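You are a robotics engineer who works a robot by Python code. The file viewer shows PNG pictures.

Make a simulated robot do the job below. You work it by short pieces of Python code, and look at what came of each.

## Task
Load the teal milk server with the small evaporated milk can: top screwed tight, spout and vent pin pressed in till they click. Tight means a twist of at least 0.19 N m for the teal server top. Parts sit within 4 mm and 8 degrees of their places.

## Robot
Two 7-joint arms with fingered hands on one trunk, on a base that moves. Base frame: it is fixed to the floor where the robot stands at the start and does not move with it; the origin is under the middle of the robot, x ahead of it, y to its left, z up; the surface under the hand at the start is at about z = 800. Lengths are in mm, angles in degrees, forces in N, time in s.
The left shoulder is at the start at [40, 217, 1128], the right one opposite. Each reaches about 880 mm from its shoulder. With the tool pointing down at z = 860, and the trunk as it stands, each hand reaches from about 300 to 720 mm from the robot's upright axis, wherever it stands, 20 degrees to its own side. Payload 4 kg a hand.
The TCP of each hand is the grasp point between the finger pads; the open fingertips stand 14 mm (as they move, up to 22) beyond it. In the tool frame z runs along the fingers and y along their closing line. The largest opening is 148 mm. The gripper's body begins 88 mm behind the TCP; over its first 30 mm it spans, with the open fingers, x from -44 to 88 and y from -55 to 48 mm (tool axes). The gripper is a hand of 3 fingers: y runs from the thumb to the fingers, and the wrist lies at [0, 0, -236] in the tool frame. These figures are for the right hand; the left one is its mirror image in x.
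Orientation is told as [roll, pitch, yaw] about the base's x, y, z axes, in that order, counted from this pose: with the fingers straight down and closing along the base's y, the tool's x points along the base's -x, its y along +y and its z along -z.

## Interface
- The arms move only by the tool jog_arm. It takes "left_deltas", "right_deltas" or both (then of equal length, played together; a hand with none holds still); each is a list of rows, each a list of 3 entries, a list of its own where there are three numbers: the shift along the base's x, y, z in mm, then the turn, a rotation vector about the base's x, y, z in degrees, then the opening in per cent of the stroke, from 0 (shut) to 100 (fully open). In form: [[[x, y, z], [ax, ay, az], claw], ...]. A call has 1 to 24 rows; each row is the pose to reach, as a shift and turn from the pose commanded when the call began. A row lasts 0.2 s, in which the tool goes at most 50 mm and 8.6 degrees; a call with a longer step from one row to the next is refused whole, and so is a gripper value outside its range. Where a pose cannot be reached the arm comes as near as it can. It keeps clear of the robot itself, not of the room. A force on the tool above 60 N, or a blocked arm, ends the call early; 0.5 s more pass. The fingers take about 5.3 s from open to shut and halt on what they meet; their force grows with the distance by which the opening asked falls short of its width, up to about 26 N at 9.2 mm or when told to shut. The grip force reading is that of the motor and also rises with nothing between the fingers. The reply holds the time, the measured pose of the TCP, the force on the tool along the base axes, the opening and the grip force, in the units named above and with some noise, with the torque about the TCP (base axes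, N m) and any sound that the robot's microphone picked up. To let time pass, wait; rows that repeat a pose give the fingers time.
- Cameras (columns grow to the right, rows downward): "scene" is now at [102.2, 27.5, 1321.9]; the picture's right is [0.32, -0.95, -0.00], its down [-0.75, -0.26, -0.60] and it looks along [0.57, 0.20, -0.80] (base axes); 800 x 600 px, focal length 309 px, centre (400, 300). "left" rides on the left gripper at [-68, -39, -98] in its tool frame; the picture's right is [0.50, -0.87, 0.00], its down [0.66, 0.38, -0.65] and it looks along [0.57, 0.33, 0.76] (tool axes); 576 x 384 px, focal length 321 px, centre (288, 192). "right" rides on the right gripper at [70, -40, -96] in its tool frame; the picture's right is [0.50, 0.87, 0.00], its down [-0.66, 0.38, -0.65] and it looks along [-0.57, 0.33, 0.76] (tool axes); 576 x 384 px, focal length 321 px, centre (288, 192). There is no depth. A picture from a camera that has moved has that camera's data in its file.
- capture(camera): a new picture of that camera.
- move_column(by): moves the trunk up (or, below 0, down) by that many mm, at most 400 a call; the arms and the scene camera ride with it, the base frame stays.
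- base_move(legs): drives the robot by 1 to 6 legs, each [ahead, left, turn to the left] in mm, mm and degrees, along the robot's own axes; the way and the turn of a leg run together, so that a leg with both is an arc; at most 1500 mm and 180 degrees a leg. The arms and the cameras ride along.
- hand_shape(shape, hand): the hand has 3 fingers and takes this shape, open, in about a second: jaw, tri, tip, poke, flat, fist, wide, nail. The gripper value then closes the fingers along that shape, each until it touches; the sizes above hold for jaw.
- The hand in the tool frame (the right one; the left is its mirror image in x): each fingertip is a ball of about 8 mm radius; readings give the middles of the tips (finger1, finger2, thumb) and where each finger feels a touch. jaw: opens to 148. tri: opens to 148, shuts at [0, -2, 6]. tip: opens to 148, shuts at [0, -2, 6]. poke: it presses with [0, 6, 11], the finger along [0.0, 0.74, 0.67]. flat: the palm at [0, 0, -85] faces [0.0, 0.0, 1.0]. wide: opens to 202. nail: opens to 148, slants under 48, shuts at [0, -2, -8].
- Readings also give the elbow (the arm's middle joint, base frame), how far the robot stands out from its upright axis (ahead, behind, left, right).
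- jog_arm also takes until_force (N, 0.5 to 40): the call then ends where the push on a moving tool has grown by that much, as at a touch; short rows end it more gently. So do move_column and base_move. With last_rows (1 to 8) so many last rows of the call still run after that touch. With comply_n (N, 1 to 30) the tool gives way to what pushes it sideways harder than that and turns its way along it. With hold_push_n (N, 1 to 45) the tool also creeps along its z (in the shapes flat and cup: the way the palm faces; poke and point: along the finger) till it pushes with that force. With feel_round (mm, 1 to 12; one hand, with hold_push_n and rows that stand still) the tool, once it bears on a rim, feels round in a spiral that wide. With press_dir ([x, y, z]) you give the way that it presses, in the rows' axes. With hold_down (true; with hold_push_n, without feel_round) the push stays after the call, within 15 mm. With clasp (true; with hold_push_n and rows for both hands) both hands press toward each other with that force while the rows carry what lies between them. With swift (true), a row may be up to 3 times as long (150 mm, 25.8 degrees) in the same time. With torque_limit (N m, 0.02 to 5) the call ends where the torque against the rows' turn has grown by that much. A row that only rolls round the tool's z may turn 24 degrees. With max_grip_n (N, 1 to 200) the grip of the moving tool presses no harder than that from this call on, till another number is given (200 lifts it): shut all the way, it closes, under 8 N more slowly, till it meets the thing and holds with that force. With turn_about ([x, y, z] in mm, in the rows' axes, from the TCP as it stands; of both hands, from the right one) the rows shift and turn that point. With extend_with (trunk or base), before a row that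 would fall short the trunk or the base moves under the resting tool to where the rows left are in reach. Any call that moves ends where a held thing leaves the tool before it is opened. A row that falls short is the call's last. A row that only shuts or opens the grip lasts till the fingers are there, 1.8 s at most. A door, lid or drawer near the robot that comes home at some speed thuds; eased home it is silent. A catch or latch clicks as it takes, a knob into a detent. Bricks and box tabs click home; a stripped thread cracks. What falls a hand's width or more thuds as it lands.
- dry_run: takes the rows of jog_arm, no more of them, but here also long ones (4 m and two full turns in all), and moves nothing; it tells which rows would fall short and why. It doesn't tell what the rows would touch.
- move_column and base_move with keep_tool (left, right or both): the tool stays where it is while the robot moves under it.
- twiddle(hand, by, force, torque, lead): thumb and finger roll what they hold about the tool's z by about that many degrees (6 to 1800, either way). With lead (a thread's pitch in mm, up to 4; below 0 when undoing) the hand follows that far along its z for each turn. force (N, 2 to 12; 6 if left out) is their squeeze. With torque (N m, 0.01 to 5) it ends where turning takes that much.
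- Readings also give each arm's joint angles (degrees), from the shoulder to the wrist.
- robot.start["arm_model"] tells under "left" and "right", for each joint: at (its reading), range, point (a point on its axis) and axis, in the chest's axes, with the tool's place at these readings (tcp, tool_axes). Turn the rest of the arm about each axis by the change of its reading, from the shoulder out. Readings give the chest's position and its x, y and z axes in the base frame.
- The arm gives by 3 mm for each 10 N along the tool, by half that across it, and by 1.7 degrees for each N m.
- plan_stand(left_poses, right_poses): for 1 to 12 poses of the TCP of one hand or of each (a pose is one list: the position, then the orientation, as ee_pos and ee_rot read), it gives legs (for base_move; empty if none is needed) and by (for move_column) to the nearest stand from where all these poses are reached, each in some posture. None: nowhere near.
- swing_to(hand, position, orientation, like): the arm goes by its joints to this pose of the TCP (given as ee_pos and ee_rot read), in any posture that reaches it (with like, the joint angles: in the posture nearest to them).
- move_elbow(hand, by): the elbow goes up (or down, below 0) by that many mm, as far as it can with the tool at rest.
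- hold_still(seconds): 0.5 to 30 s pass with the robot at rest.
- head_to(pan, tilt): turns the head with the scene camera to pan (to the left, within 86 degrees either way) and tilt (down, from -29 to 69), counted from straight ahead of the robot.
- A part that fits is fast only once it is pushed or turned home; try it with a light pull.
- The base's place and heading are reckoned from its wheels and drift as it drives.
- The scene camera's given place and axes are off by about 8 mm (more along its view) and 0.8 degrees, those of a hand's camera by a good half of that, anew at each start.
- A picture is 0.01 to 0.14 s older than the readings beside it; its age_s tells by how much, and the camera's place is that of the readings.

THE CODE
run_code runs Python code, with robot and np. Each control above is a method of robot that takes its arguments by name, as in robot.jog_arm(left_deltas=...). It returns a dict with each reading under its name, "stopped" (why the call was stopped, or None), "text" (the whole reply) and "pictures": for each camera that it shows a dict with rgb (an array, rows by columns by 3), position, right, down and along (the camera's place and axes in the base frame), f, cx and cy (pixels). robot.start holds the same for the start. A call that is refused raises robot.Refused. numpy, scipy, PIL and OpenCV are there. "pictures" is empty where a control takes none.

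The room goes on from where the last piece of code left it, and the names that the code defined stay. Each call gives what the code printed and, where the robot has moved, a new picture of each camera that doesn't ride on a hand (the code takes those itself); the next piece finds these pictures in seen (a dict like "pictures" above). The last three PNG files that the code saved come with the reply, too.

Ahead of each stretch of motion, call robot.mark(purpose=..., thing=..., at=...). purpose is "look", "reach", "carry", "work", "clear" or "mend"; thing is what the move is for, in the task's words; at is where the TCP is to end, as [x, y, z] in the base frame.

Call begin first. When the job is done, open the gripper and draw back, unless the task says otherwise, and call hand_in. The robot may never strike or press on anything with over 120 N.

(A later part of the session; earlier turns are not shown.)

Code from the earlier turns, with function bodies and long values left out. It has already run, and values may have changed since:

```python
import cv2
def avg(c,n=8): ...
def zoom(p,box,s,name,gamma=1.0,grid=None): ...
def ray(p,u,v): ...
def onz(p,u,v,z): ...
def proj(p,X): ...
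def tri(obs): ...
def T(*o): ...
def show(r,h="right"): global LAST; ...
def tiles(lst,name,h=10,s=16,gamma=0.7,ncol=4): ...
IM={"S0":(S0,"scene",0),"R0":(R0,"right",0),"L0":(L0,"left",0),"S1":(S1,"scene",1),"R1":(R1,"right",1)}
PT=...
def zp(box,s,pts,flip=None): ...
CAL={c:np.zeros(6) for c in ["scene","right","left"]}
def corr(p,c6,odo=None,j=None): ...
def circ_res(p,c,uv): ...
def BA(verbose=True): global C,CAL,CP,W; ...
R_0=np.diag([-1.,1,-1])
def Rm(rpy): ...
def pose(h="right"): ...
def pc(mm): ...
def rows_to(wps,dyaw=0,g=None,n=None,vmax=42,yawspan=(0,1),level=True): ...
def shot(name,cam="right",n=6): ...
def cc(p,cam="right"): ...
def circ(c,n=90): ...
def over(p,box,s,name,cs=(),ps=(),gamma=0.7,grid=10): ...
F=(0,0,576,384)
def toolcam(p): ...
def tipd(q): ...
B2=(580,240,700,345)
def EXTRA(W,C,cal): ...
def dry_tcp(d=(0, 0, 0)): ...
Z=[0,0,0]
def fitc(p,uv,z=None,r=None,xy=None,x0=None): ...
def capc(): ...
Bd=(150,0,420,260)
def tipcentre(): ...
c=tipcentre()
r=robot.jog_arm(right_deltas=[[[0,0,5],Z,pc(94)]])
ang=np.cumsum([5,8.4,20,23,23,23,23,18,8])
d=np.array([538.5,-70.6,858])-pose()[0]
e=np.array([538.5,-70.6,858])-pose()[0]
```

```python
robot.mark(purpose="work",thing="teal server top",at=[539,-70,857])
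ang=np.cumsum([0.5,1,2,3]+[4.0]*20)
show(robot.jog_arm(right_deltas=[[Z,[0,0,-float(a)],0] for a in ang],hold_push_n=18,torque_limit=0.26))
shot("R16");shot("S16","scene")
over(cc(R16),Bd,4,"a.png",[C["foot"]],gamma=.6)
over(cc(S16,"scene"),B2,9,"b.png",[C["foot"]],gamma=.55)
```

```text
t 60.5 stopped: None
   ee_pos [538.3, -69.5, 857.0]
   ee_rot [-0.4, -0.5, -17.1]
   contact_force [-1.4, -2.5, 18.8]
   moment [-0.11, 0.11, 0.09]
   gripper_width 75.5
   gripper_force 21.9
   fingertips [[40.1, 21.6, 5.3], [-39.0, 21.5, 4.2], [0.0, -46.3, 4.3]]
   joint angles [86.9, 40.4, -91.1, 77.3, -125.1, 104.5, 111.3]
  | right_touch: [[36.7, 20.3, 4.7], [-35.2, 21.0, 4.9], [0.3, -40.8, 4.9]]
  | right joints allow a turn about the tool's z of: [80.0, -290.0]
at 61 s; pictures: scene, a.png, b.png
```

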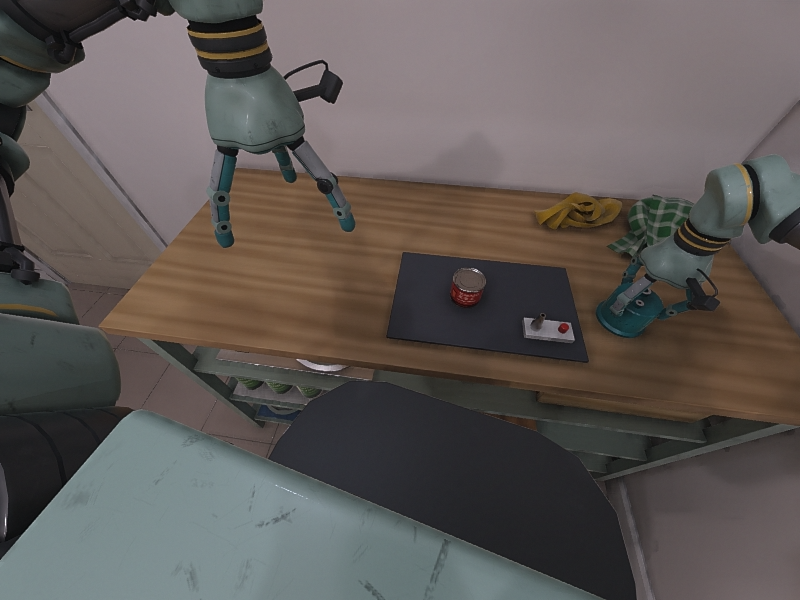

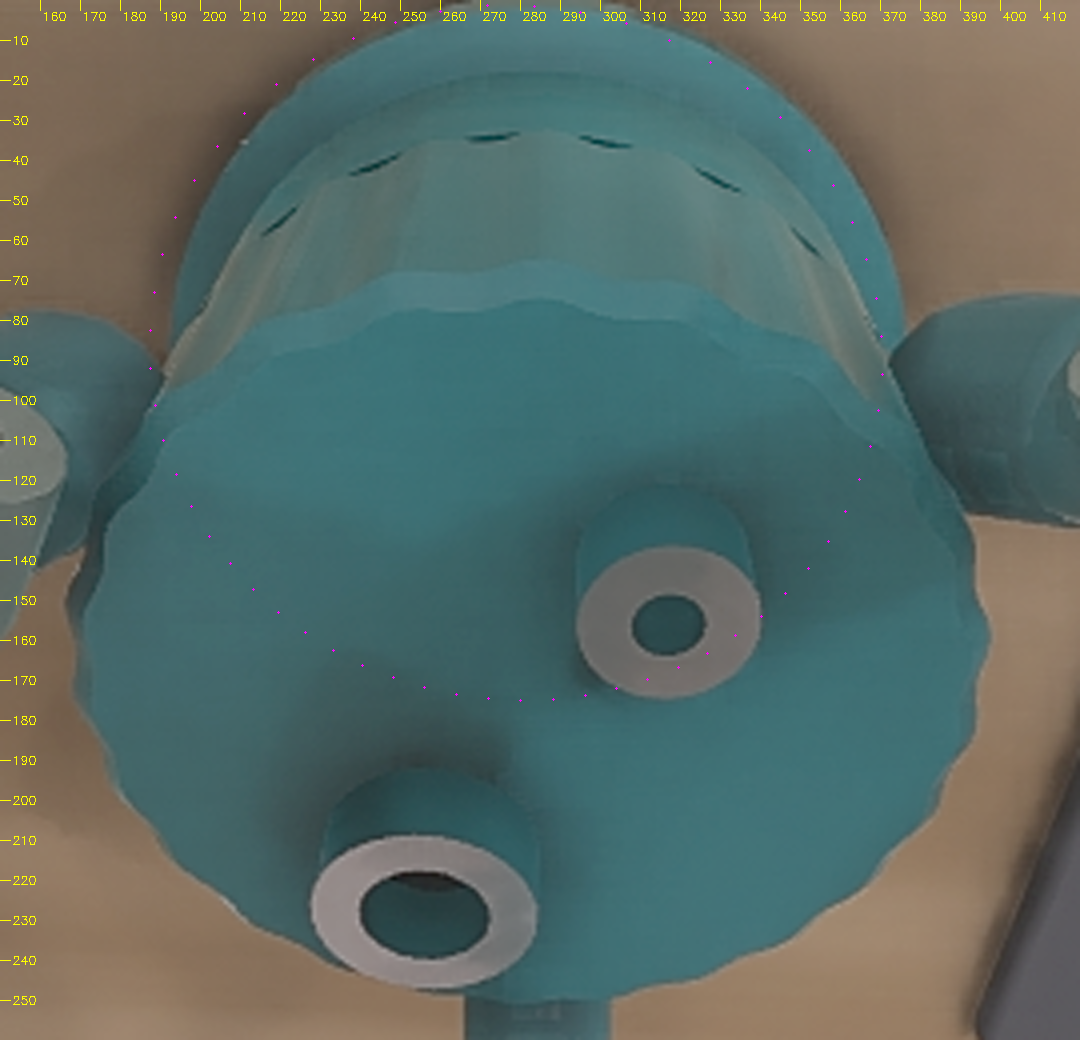

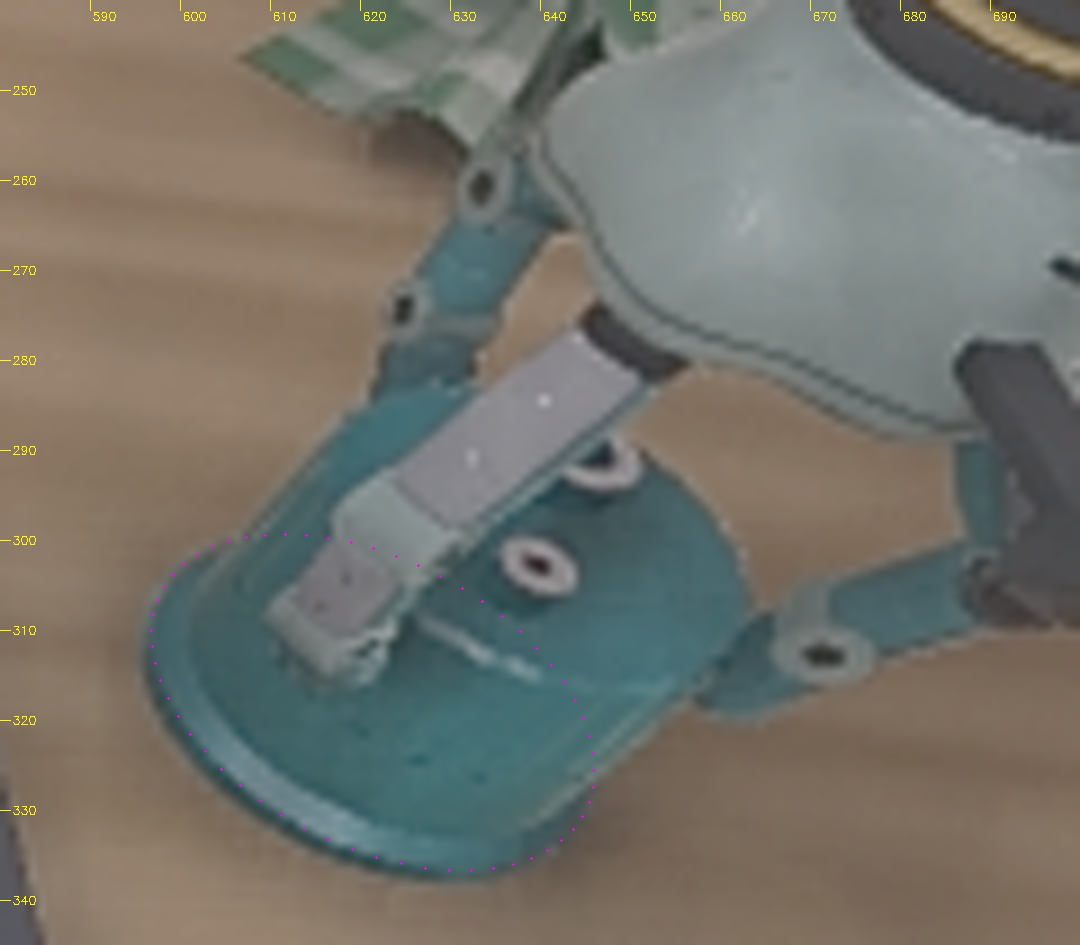

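```python
ang=np.cumsum([2.5]*24)
show(robot.jog_arm(right_deltas=[[Z,[0,0,-float(a)],0] for a in ang],hold_push_n=18,torque_limit=0.2))
shot("R17");shot("S17","scene")
over(cc(R17),Bd,4,"a.png",[C["foot"]],gamma=.6)
over(cc(S17,"scene"),B2,9,"b.png",[C["foot"]],gamma=.55)
```

```text
t 64.6 stopped: stopped in row 14 (right hand): the torque grew by the amount asked; the commanded pose is now the measured one
   ee_pos [540.4, -69.3, 856.4]
   ee_rot [-0.6, -0.4, -48.9]
   contact_force [-2.6, 0.4, 4.3]
   moment [0.01, 0.06, 0.0]
   gripper_width 75.6
   gripper_force 22.0
   fingertips [[40.1, 21.6, 5.3], [-39.0, 21.5, 4.2], [0.0, -46.3, 4.3]]
   joint angles [84.9, 40.2, -86.9, 77.1, -129.0, 108.4, 141.0]
  | right_touch: [[36.2, 20.3, 4.5], [-35.0, 21.4, 4.6], [0.1, -41.0, 5.4]]
  | right joints allow a turn about the tool's z of: [50.0, -320.0]
  | stopped in row 14 (right hand): the torque grew by the amount asked; the commanded pose is now the measured one
at 65 s; pictures: scene, a.png, b.png
```

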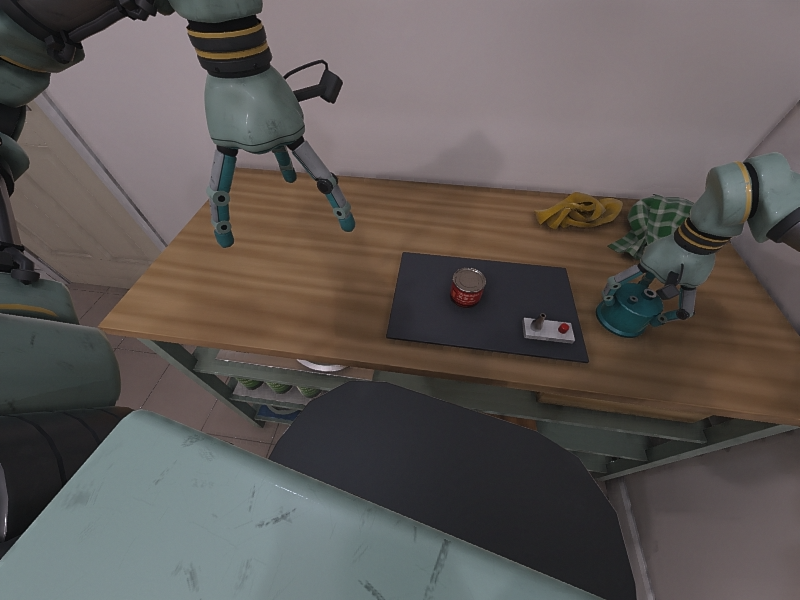

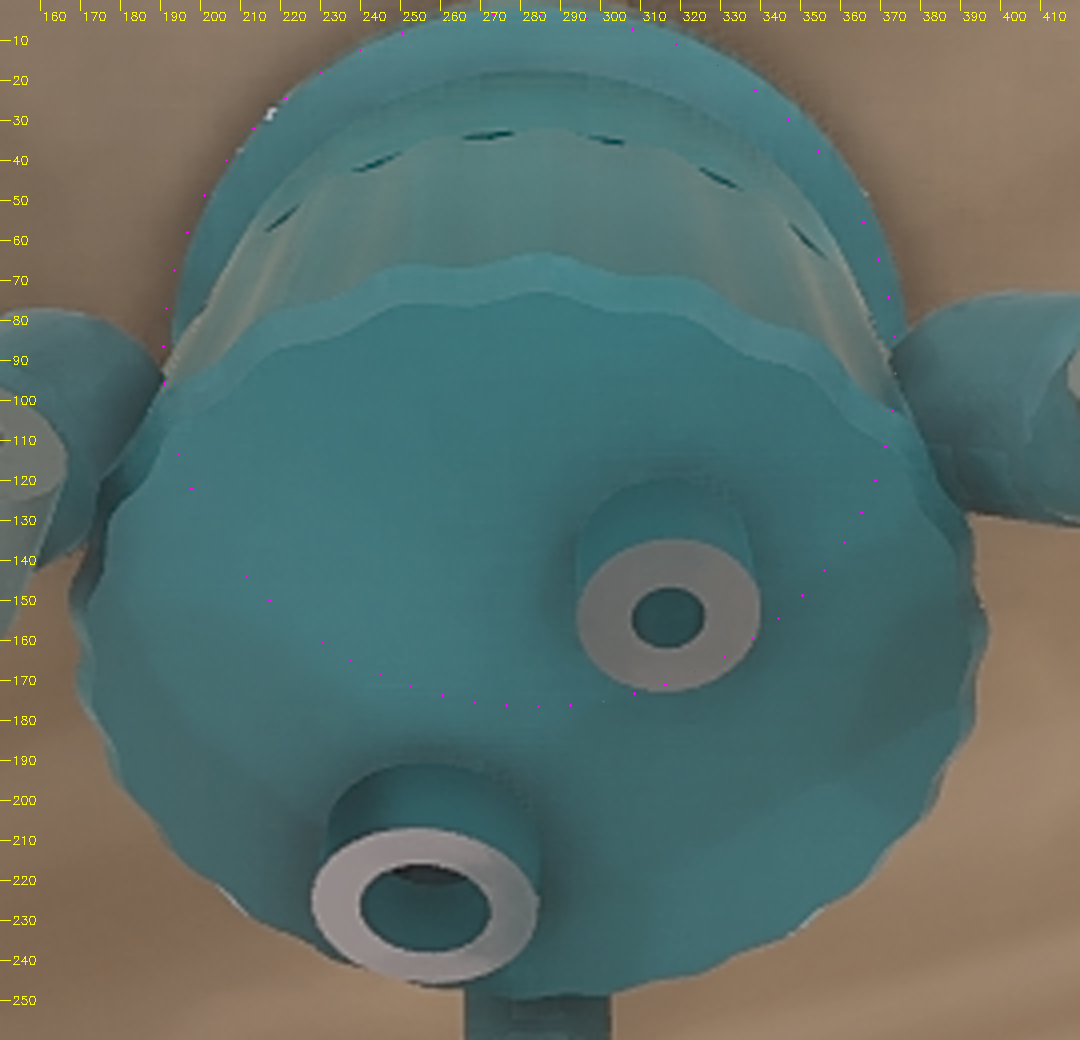

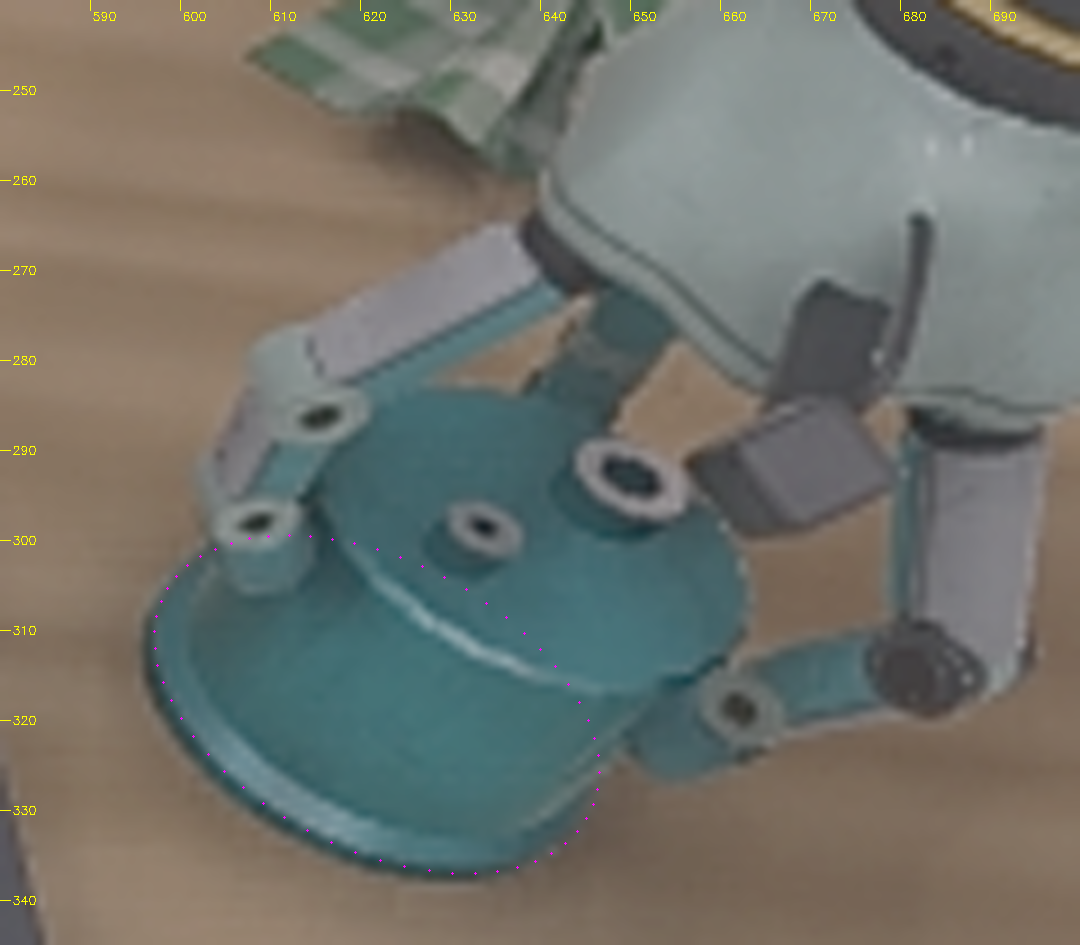

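```python
ang=np.cumsum([0.2,0.3,0.5,0.8,1,1,1,1,0.7])
show(robot.jog_arm(right_deltas=[[Z,[0,0,-float(a)],0] for a in ang],hold_push_n=18,torque_limit=0.38))
shot("R18");shot("S18","scene")
over(cc(R18),Bd,4,"a.png",[C["foot"]],gamma=.6)
```

```text
t 67.6 stopped: None
   ee_pos [540.0, -69.1, 856.3]
   ee_rot [-0.3, -0.7, -54.6]
   contact_force [0.0, -2.8, 18.4]
   moment [-0.02, 0.18, 0.26]
   gripper_width 75.5
   gripper_force 22.3
   fingertips [[40.8, 20.7, 4.4], [-38.3, 24.0, 5.8], [-0.3, -44.9, 5.3]]
   joint angles [84.1, 40.1, -85.8, 76.8, -130.0, 108.5, 146.4]
  | right_touch: [[36.4, 18.5, 5.0], [-33.7, 22.5, 5.1], [0.5, -41.2, 5.8]]
  | right joints allow a turn about the tool's z of: [40.0, -320.0]
at 68 s; pictures: scene, a.png
```

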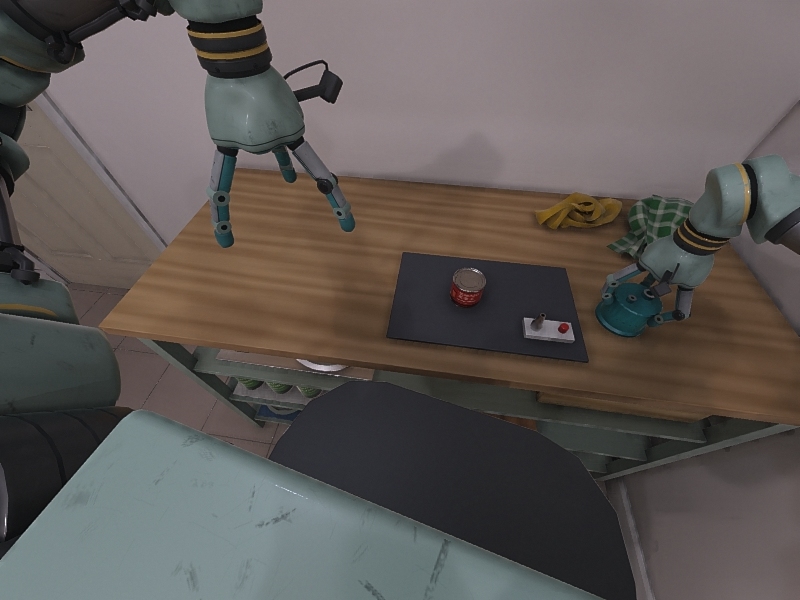

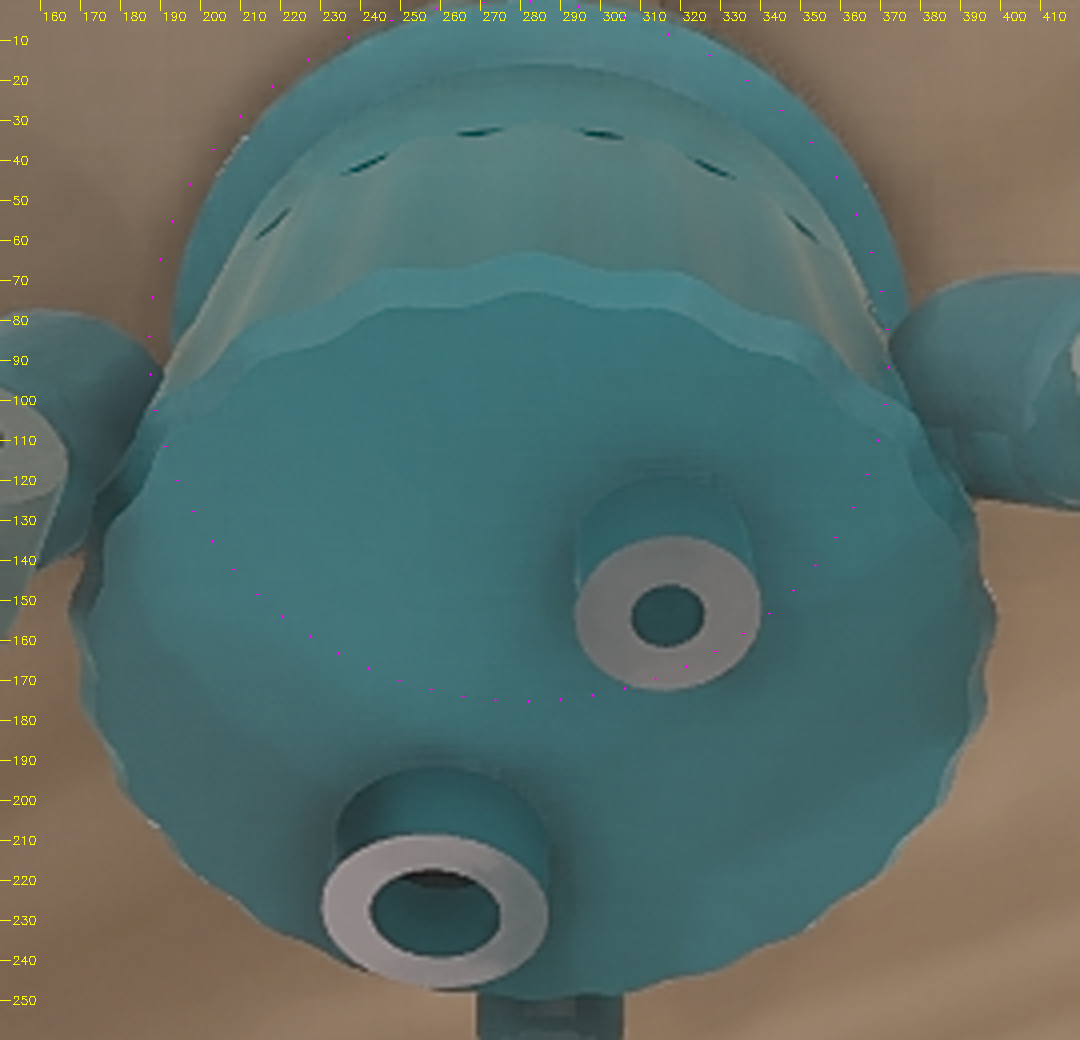

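```python
p=cc(R18)
print("small",onz(p,*zp(Bd,4,[(668,616)])[0],875),"big",onz(p,*zp(Bd,4,[(435,913)])[0],875))
robot.mark(purpose="clear",thing="teal server top",at=[540,-69,857])
r=robot.jog_arm(right_deltas=[[[0,0,5],Z,0],[[0,0,10],Z,0],[[0,0,10],Z,pc(92)]]); LAST=r; print(r["right_ee_pos"],r["right_gripper_width"],r["stopped"],r["right_contact_force"])
assert r["right_gripper_width"]>86
robot.mark(purpose="reach",thing="spout",at=[446.1,97.4,880])
rows=rows_to([[539.5,-68.5,888],[530,-50,908],[455,82,902],[446.1,97.4,880]],22-pose()[1][2],pc(38),n=14,yawspan=(0.08,0.97))
for w in rows[:2]: w[2]=pc(92)
show(robot.jog_arm(right_deltas=rows))
shot("R19");shot("S19","scene")
over(cc(R19),F,2.5,"a.png",[],[W[k] for k in ["spout","pin","hBR","hFR","hFL","hBL","mBR","mBL"]],grid=50)
over(cc(S19,"scene"),B2,9,"b.png",[C["foot"]],gamma=.55)
```

```text
small [527.23 -51.28 875.  ] big [549.01 -82.93 875.  ]
[539.2, -71.3, 856.7] 92.9 None [-0.8, -0.1, -0.4]
t 72.9 stopped: None
   ee_pos [445.8, 96.5, 881.1]
   ee_rot [0.0, 0.1, 21.8]
   contact_force [0.3, -0.7, -1.1]
   moment [0.01, 0.0, -0.02]
   gripper_width 38.1
   gripper_force 0.1
   fingertips [[22.7, 13.2, 6.1], [-22.4, 13.2, 6.3], [-0.3, -27.0, 6.5]]
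   joint angles [90.3, 30.6, -92.1, 102.7, -124.2, 106.8, 106.3]
  | right joints allow a turn about the tool's z of: [90.0, -280.0]
at 73 s; pictures: scene, a.png, b.png
```

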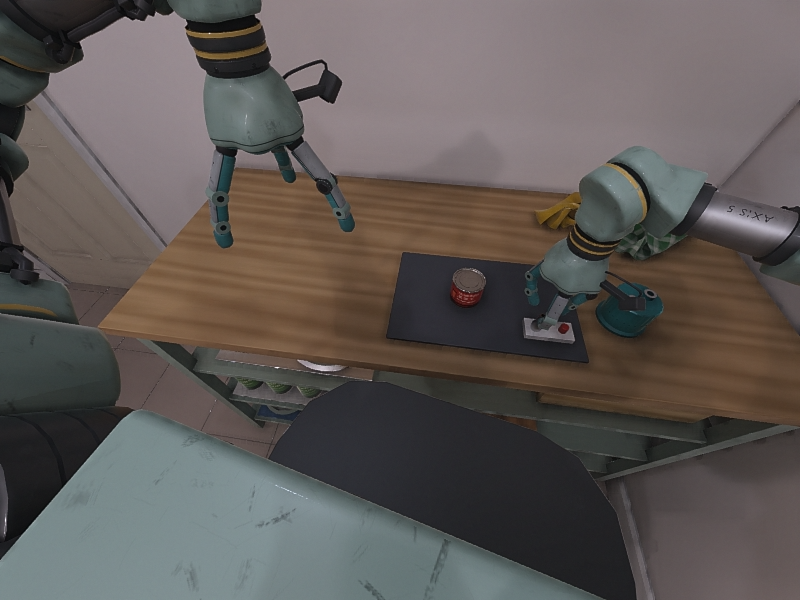

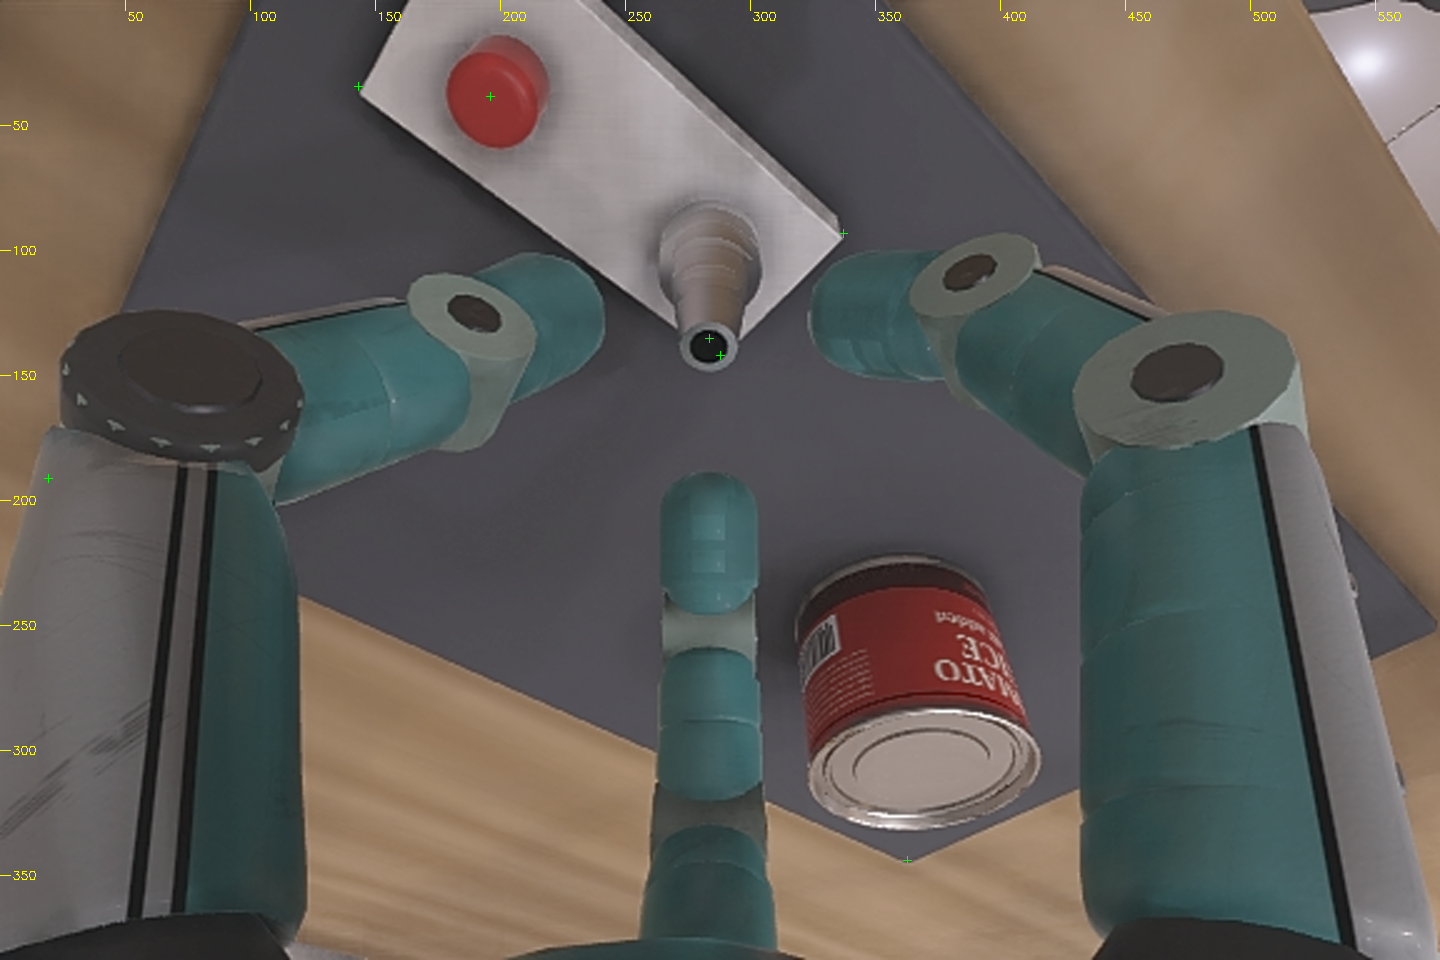

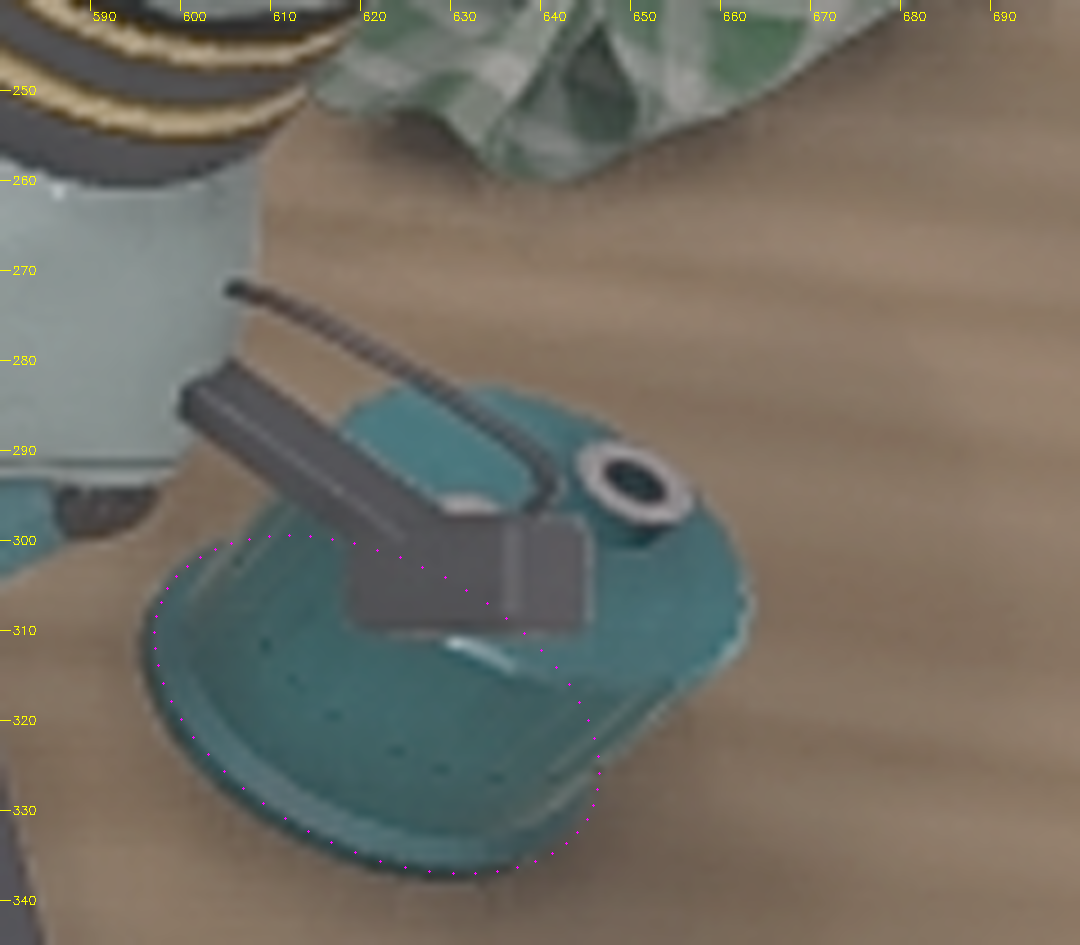

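```python
tcs=[toolcam(globals()["R%d"%i]) for i in range(2,20)]
TC=dict(tcs[0])
for k in ["position","right","down","along"]: TC[k]=np.mean([t[k] for t in tcs],0)
print(TC["position"],np.std([t["position"] for t in tcs],0))
IM["R19"]=(R19,"right",1)
for k,uv in {"spout":(708.5,346.5),"hBR":(359,92),"hFL":(843,237),"mBL":(906,864)}.items(): PT[k]["R19"]=np.array(uv)/2.5
PT["pin"]["R19"]=np.array((490,102))/2.5
BA(False)
for k in ["spout","pin","hBR","mBR","big"]: print(k,W[k])
TCC=corr(TC,CAL["right"]); print(TCC["position"],tipd(TCC))
def tool_from_cam(q):
    A=np.stack([q["right"],q["down"],q["along"]],1)@np.stack([TCC["right"],TCC["down"],TCC["along"]],1).T
    return q["position"]-A@TCC["position"],A
t,A=tool_from_cam(CP["R19"]); print(t,A[:,2],W["spout"]-t)
zoom(R19,(165,5,345,160),7,"a.png",0.75,10)
```

```text
[ 69.59 -40.21 -95.87] [0.78 1.   0.63]
spout [446.44  97.66 858.62]
pin [455.57  48.29 832.7 ]
hBR [478.8   32.47 818.7 ]
mBR [644.05  38.97 806.15]
big [520.26 113.55 849.7 ]
[ 65.06 -35.1  -99.21] [ 8.44 10.1   8.39 10.11  8.25  9.33  8.78  8.71  8.9   9.4   9.61  9.22
  9.47  8.72]
[446.01  97.15 881.25] [-0. -0. -1.] [  0.43   0.52 -22.63]
at 73 s; pictures: a.png
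```

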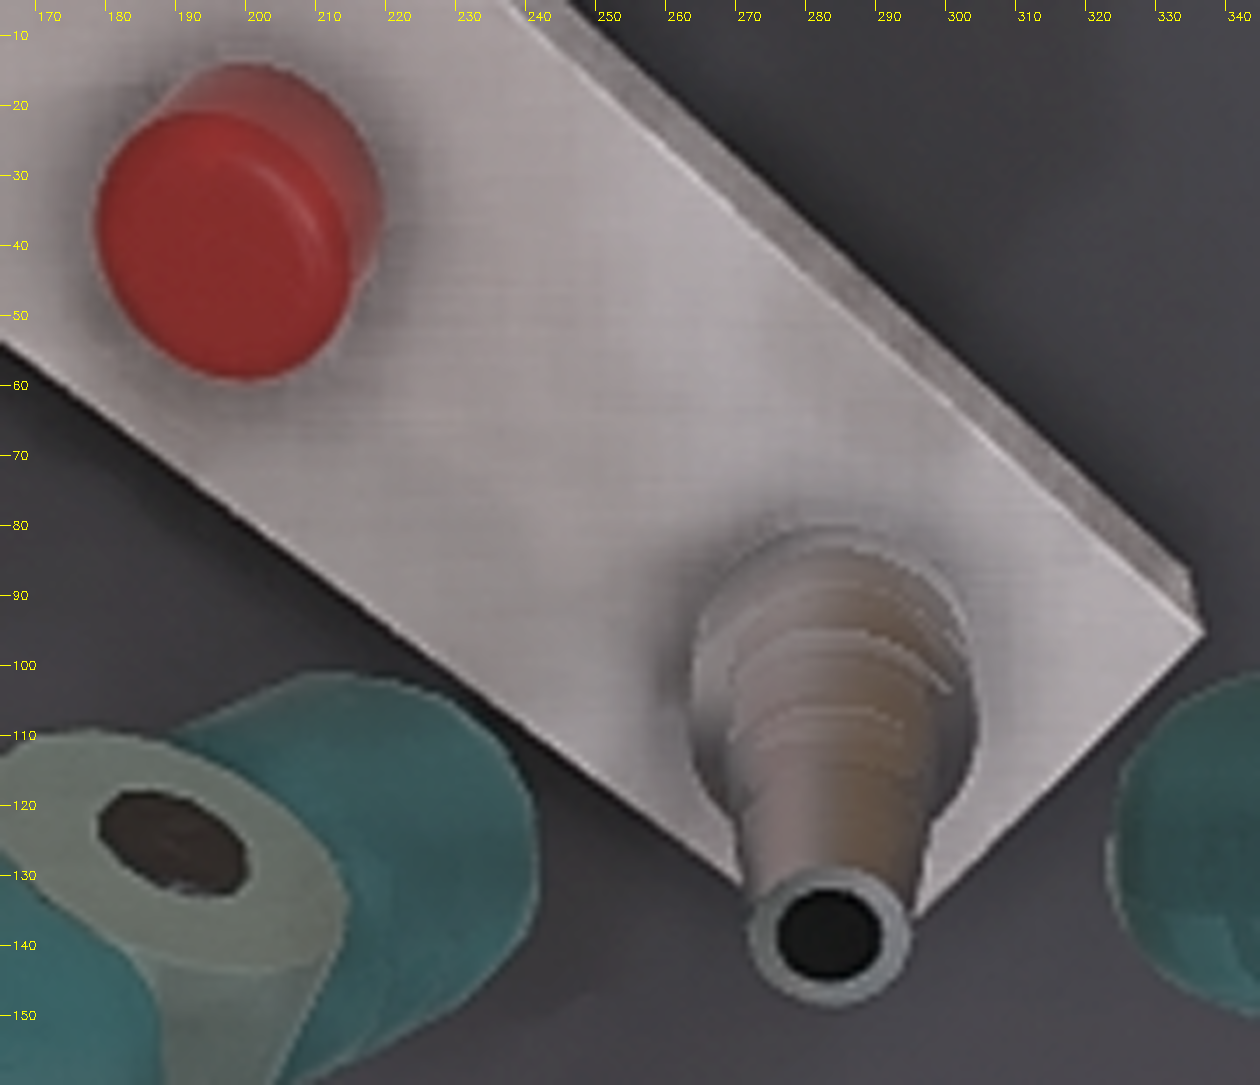

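```python
robot.mark(purpose="reach",thing="spout",at=[446.4,97.6,845])
d=np.array([0.4,0.5,-36.3])
rows=[[list(d*s),Z,pc(26)] for s in (.22,.55,.85,1)]
show(robot.jog_arm(right_deltas=rows))
shot("R20")
def tool2base(X,p=None):
    t,r=pose() if p is None else p["tcp"]; return t+Rm(r).as_matrix()@R_0@np.array(X,float)
def dark(p,u,v,h=14,thr=None):
    u0=int(u-h);v0=int(v-h); g=p["rgb"][v0:v0+2*h,u0:u0+2*h].astype(float).mean(2)
    m=(g<(thr or g.min()+18)).astype(np.uint8); n,lab,st,ce=cv2.connectedComponentsWithStats(m)
    i=1+np.argmax(st[1:,4]); return ce[i]+[u0+.5,v0+.5],st[i,4]
zt=pose()[0][2]-W["spout"][2]
uv,ar=dark(R20,*proj(TCC,[0,0,zt]),h=22); X=onz(TCC,*uv,zt); print(uv,ar,X)
if np.hypot(*X[:2])<1.6:
    show(robot.jog_arm(right_deltas=[[Z,Z,0]],max_grip_n=20))
    shot("R21"); over(dict(TCC,rgb=R21["rgb"]),(150,20,420,280),4,"b.png",[],[[0,0,zt]])
over(dict(TCC,rgb=R20["rgb"]),(150,20,420,280),4,"a.png",[],[[0,0,zt]])
```

```text
t 74.2 stopped: None
   ee_pos [446.9, 99.3, 844.0]
   ee_rot [0.0, 0.2, 21.8]
   contact_force [0.9, 0.0, 0.0]
   moment [-0.02, -0.02, -0.01]
   gripper_width 25.4
   gripper_force 0.0
   fingertips [[18.7, 10.0, 6.0], [-16.7, 10.6, 5.7], [-0.9, -20.8, 6.2]]
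   joint angles [86.2, 30.1, -93.2, 101.7, -126.7, 103.6, 107.5]
  | right joints allow a turn about the tool's z of: [90.0, -290.0]
[280.38 190.16] 223 [  0.64  -1.26 -14.62]
t 75.2 stopped: None
   ee_pos [447.1, 99.1, 843.9]
   ee_rot [0.0, 0.1, 21.8]
   contact_force [-0.3, -0.5, -0.1]
   moment [0.01, -0.04, 0.03]
   gripper_width 14.3
   gripper_force 14.1
   fingertips [[13.3, 8.0, 5.9], [-11.6, 6.9, 5.0], [0.3, -14.1, 6.1]]
   joint angles [86.2, 30.1, -93.1, 101.7, -126.7, 103.6, 107.5]
  | right_mean force: [-0.15, -0.08, -0.03]
  | right_touch: [[7.4, 4.5, 7.9], [-7.4, 3.9, 6.1], [-0.3, -8.5, 7.0]]
  | right joints allow a turn about the tool's z of: [90.0, -290.0]
at 75 s; pictures: scene, b.png, a.png
```

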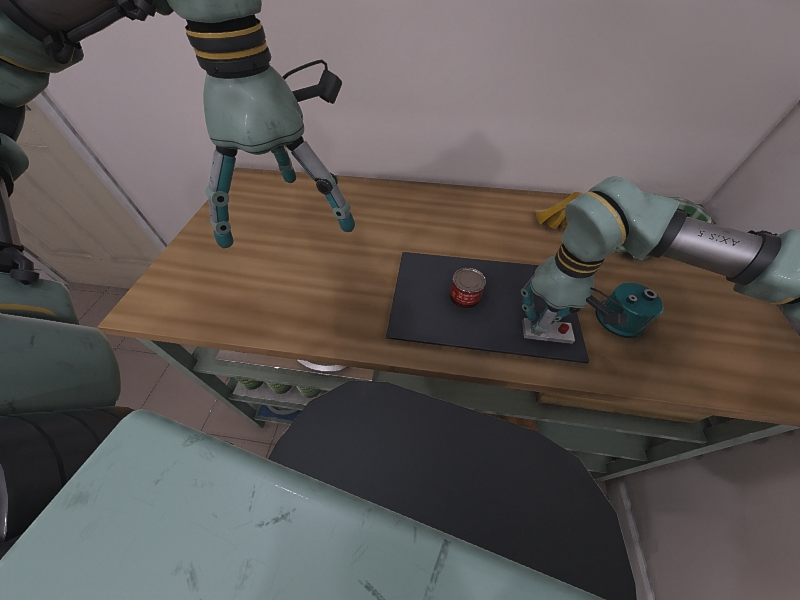

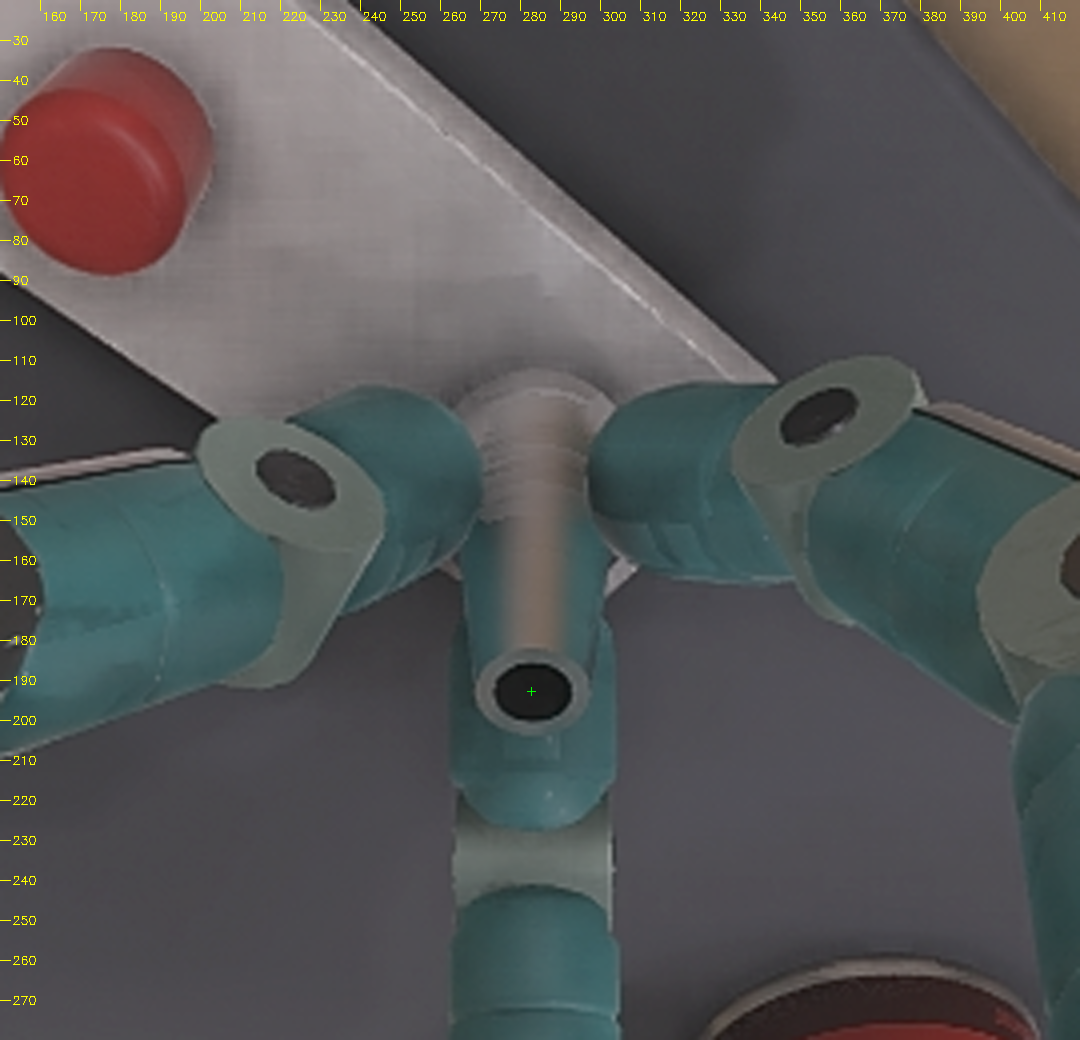

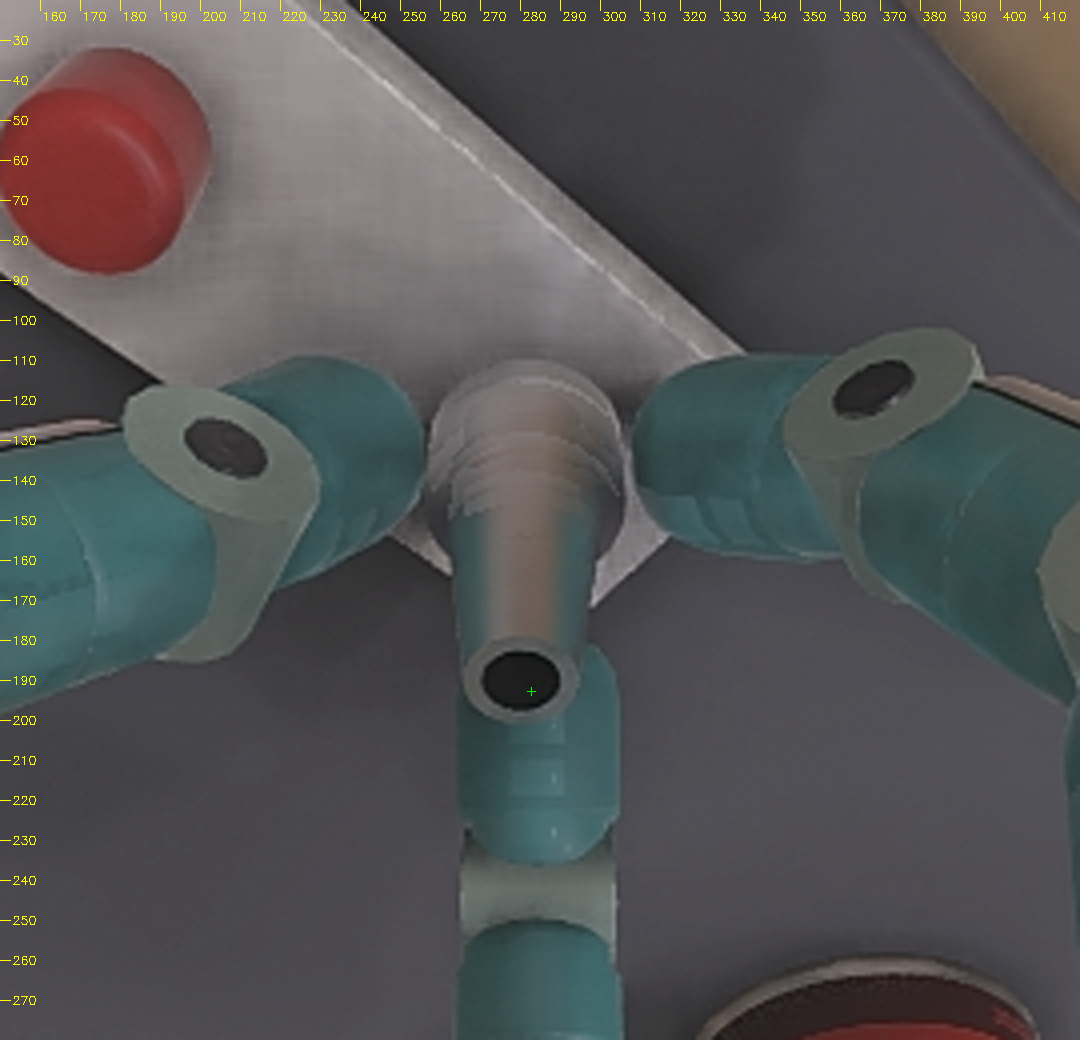

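```python
shot("S21","scene")
zoom(S21,B2,9,"c.png",0.6,10)
robot.mark(purpose="carry",thing="spout",at=[548.5,-83.5,924])
t=pose()[0]
rows=rows_to([t+[0,0,24],t+[3,-5,55],[480,40,928],[540,-68,934],[548.5,-83.5,924]],0,0,n=13)
show(robot.jog_arm(right_deltas=rows))
shot("R22");shot("S22","scene",12)
B3=(615,250,695,320)
over(dict(TCC,rgb=R22["rgb"]),(190,0,400,215),5,"a.png",[],[[0,0,25.3],[0,0,49]])
over(cc(S22,"scene"),B3,14,"b.png",[],[],gamma=.6)
```

```text
t 78.4 stopped: None
   ee_pos [549.2, -83.9, 924.5]
   ee_rot [0.1, 0.1, 21.8]
   contact_force [0.1, 0.4, -0.3]
   moment [0.01, -0.05, -0.04]
   gripper_width 14.3
   gripper_force 14.1
   fingertips [[13.3, 8.0, 5.9], [-11.6, 6.9, 5.0], [0.3, -14.1, 6.1]]
   joint angles [97.8, 40.1, -98.1, 73.4, -117.9, 107.7, 66.5]
  | right_touch: [[7.8, 5.9, 6.6], [-7.3, 3.6, 6.4], [-0.4, -8.4, 6.6]]
  | right joints allow a turn about the tool's z of: [130.0, -240.0]
at 78 s; pictures: scene, c.png, a.png, b.png
```

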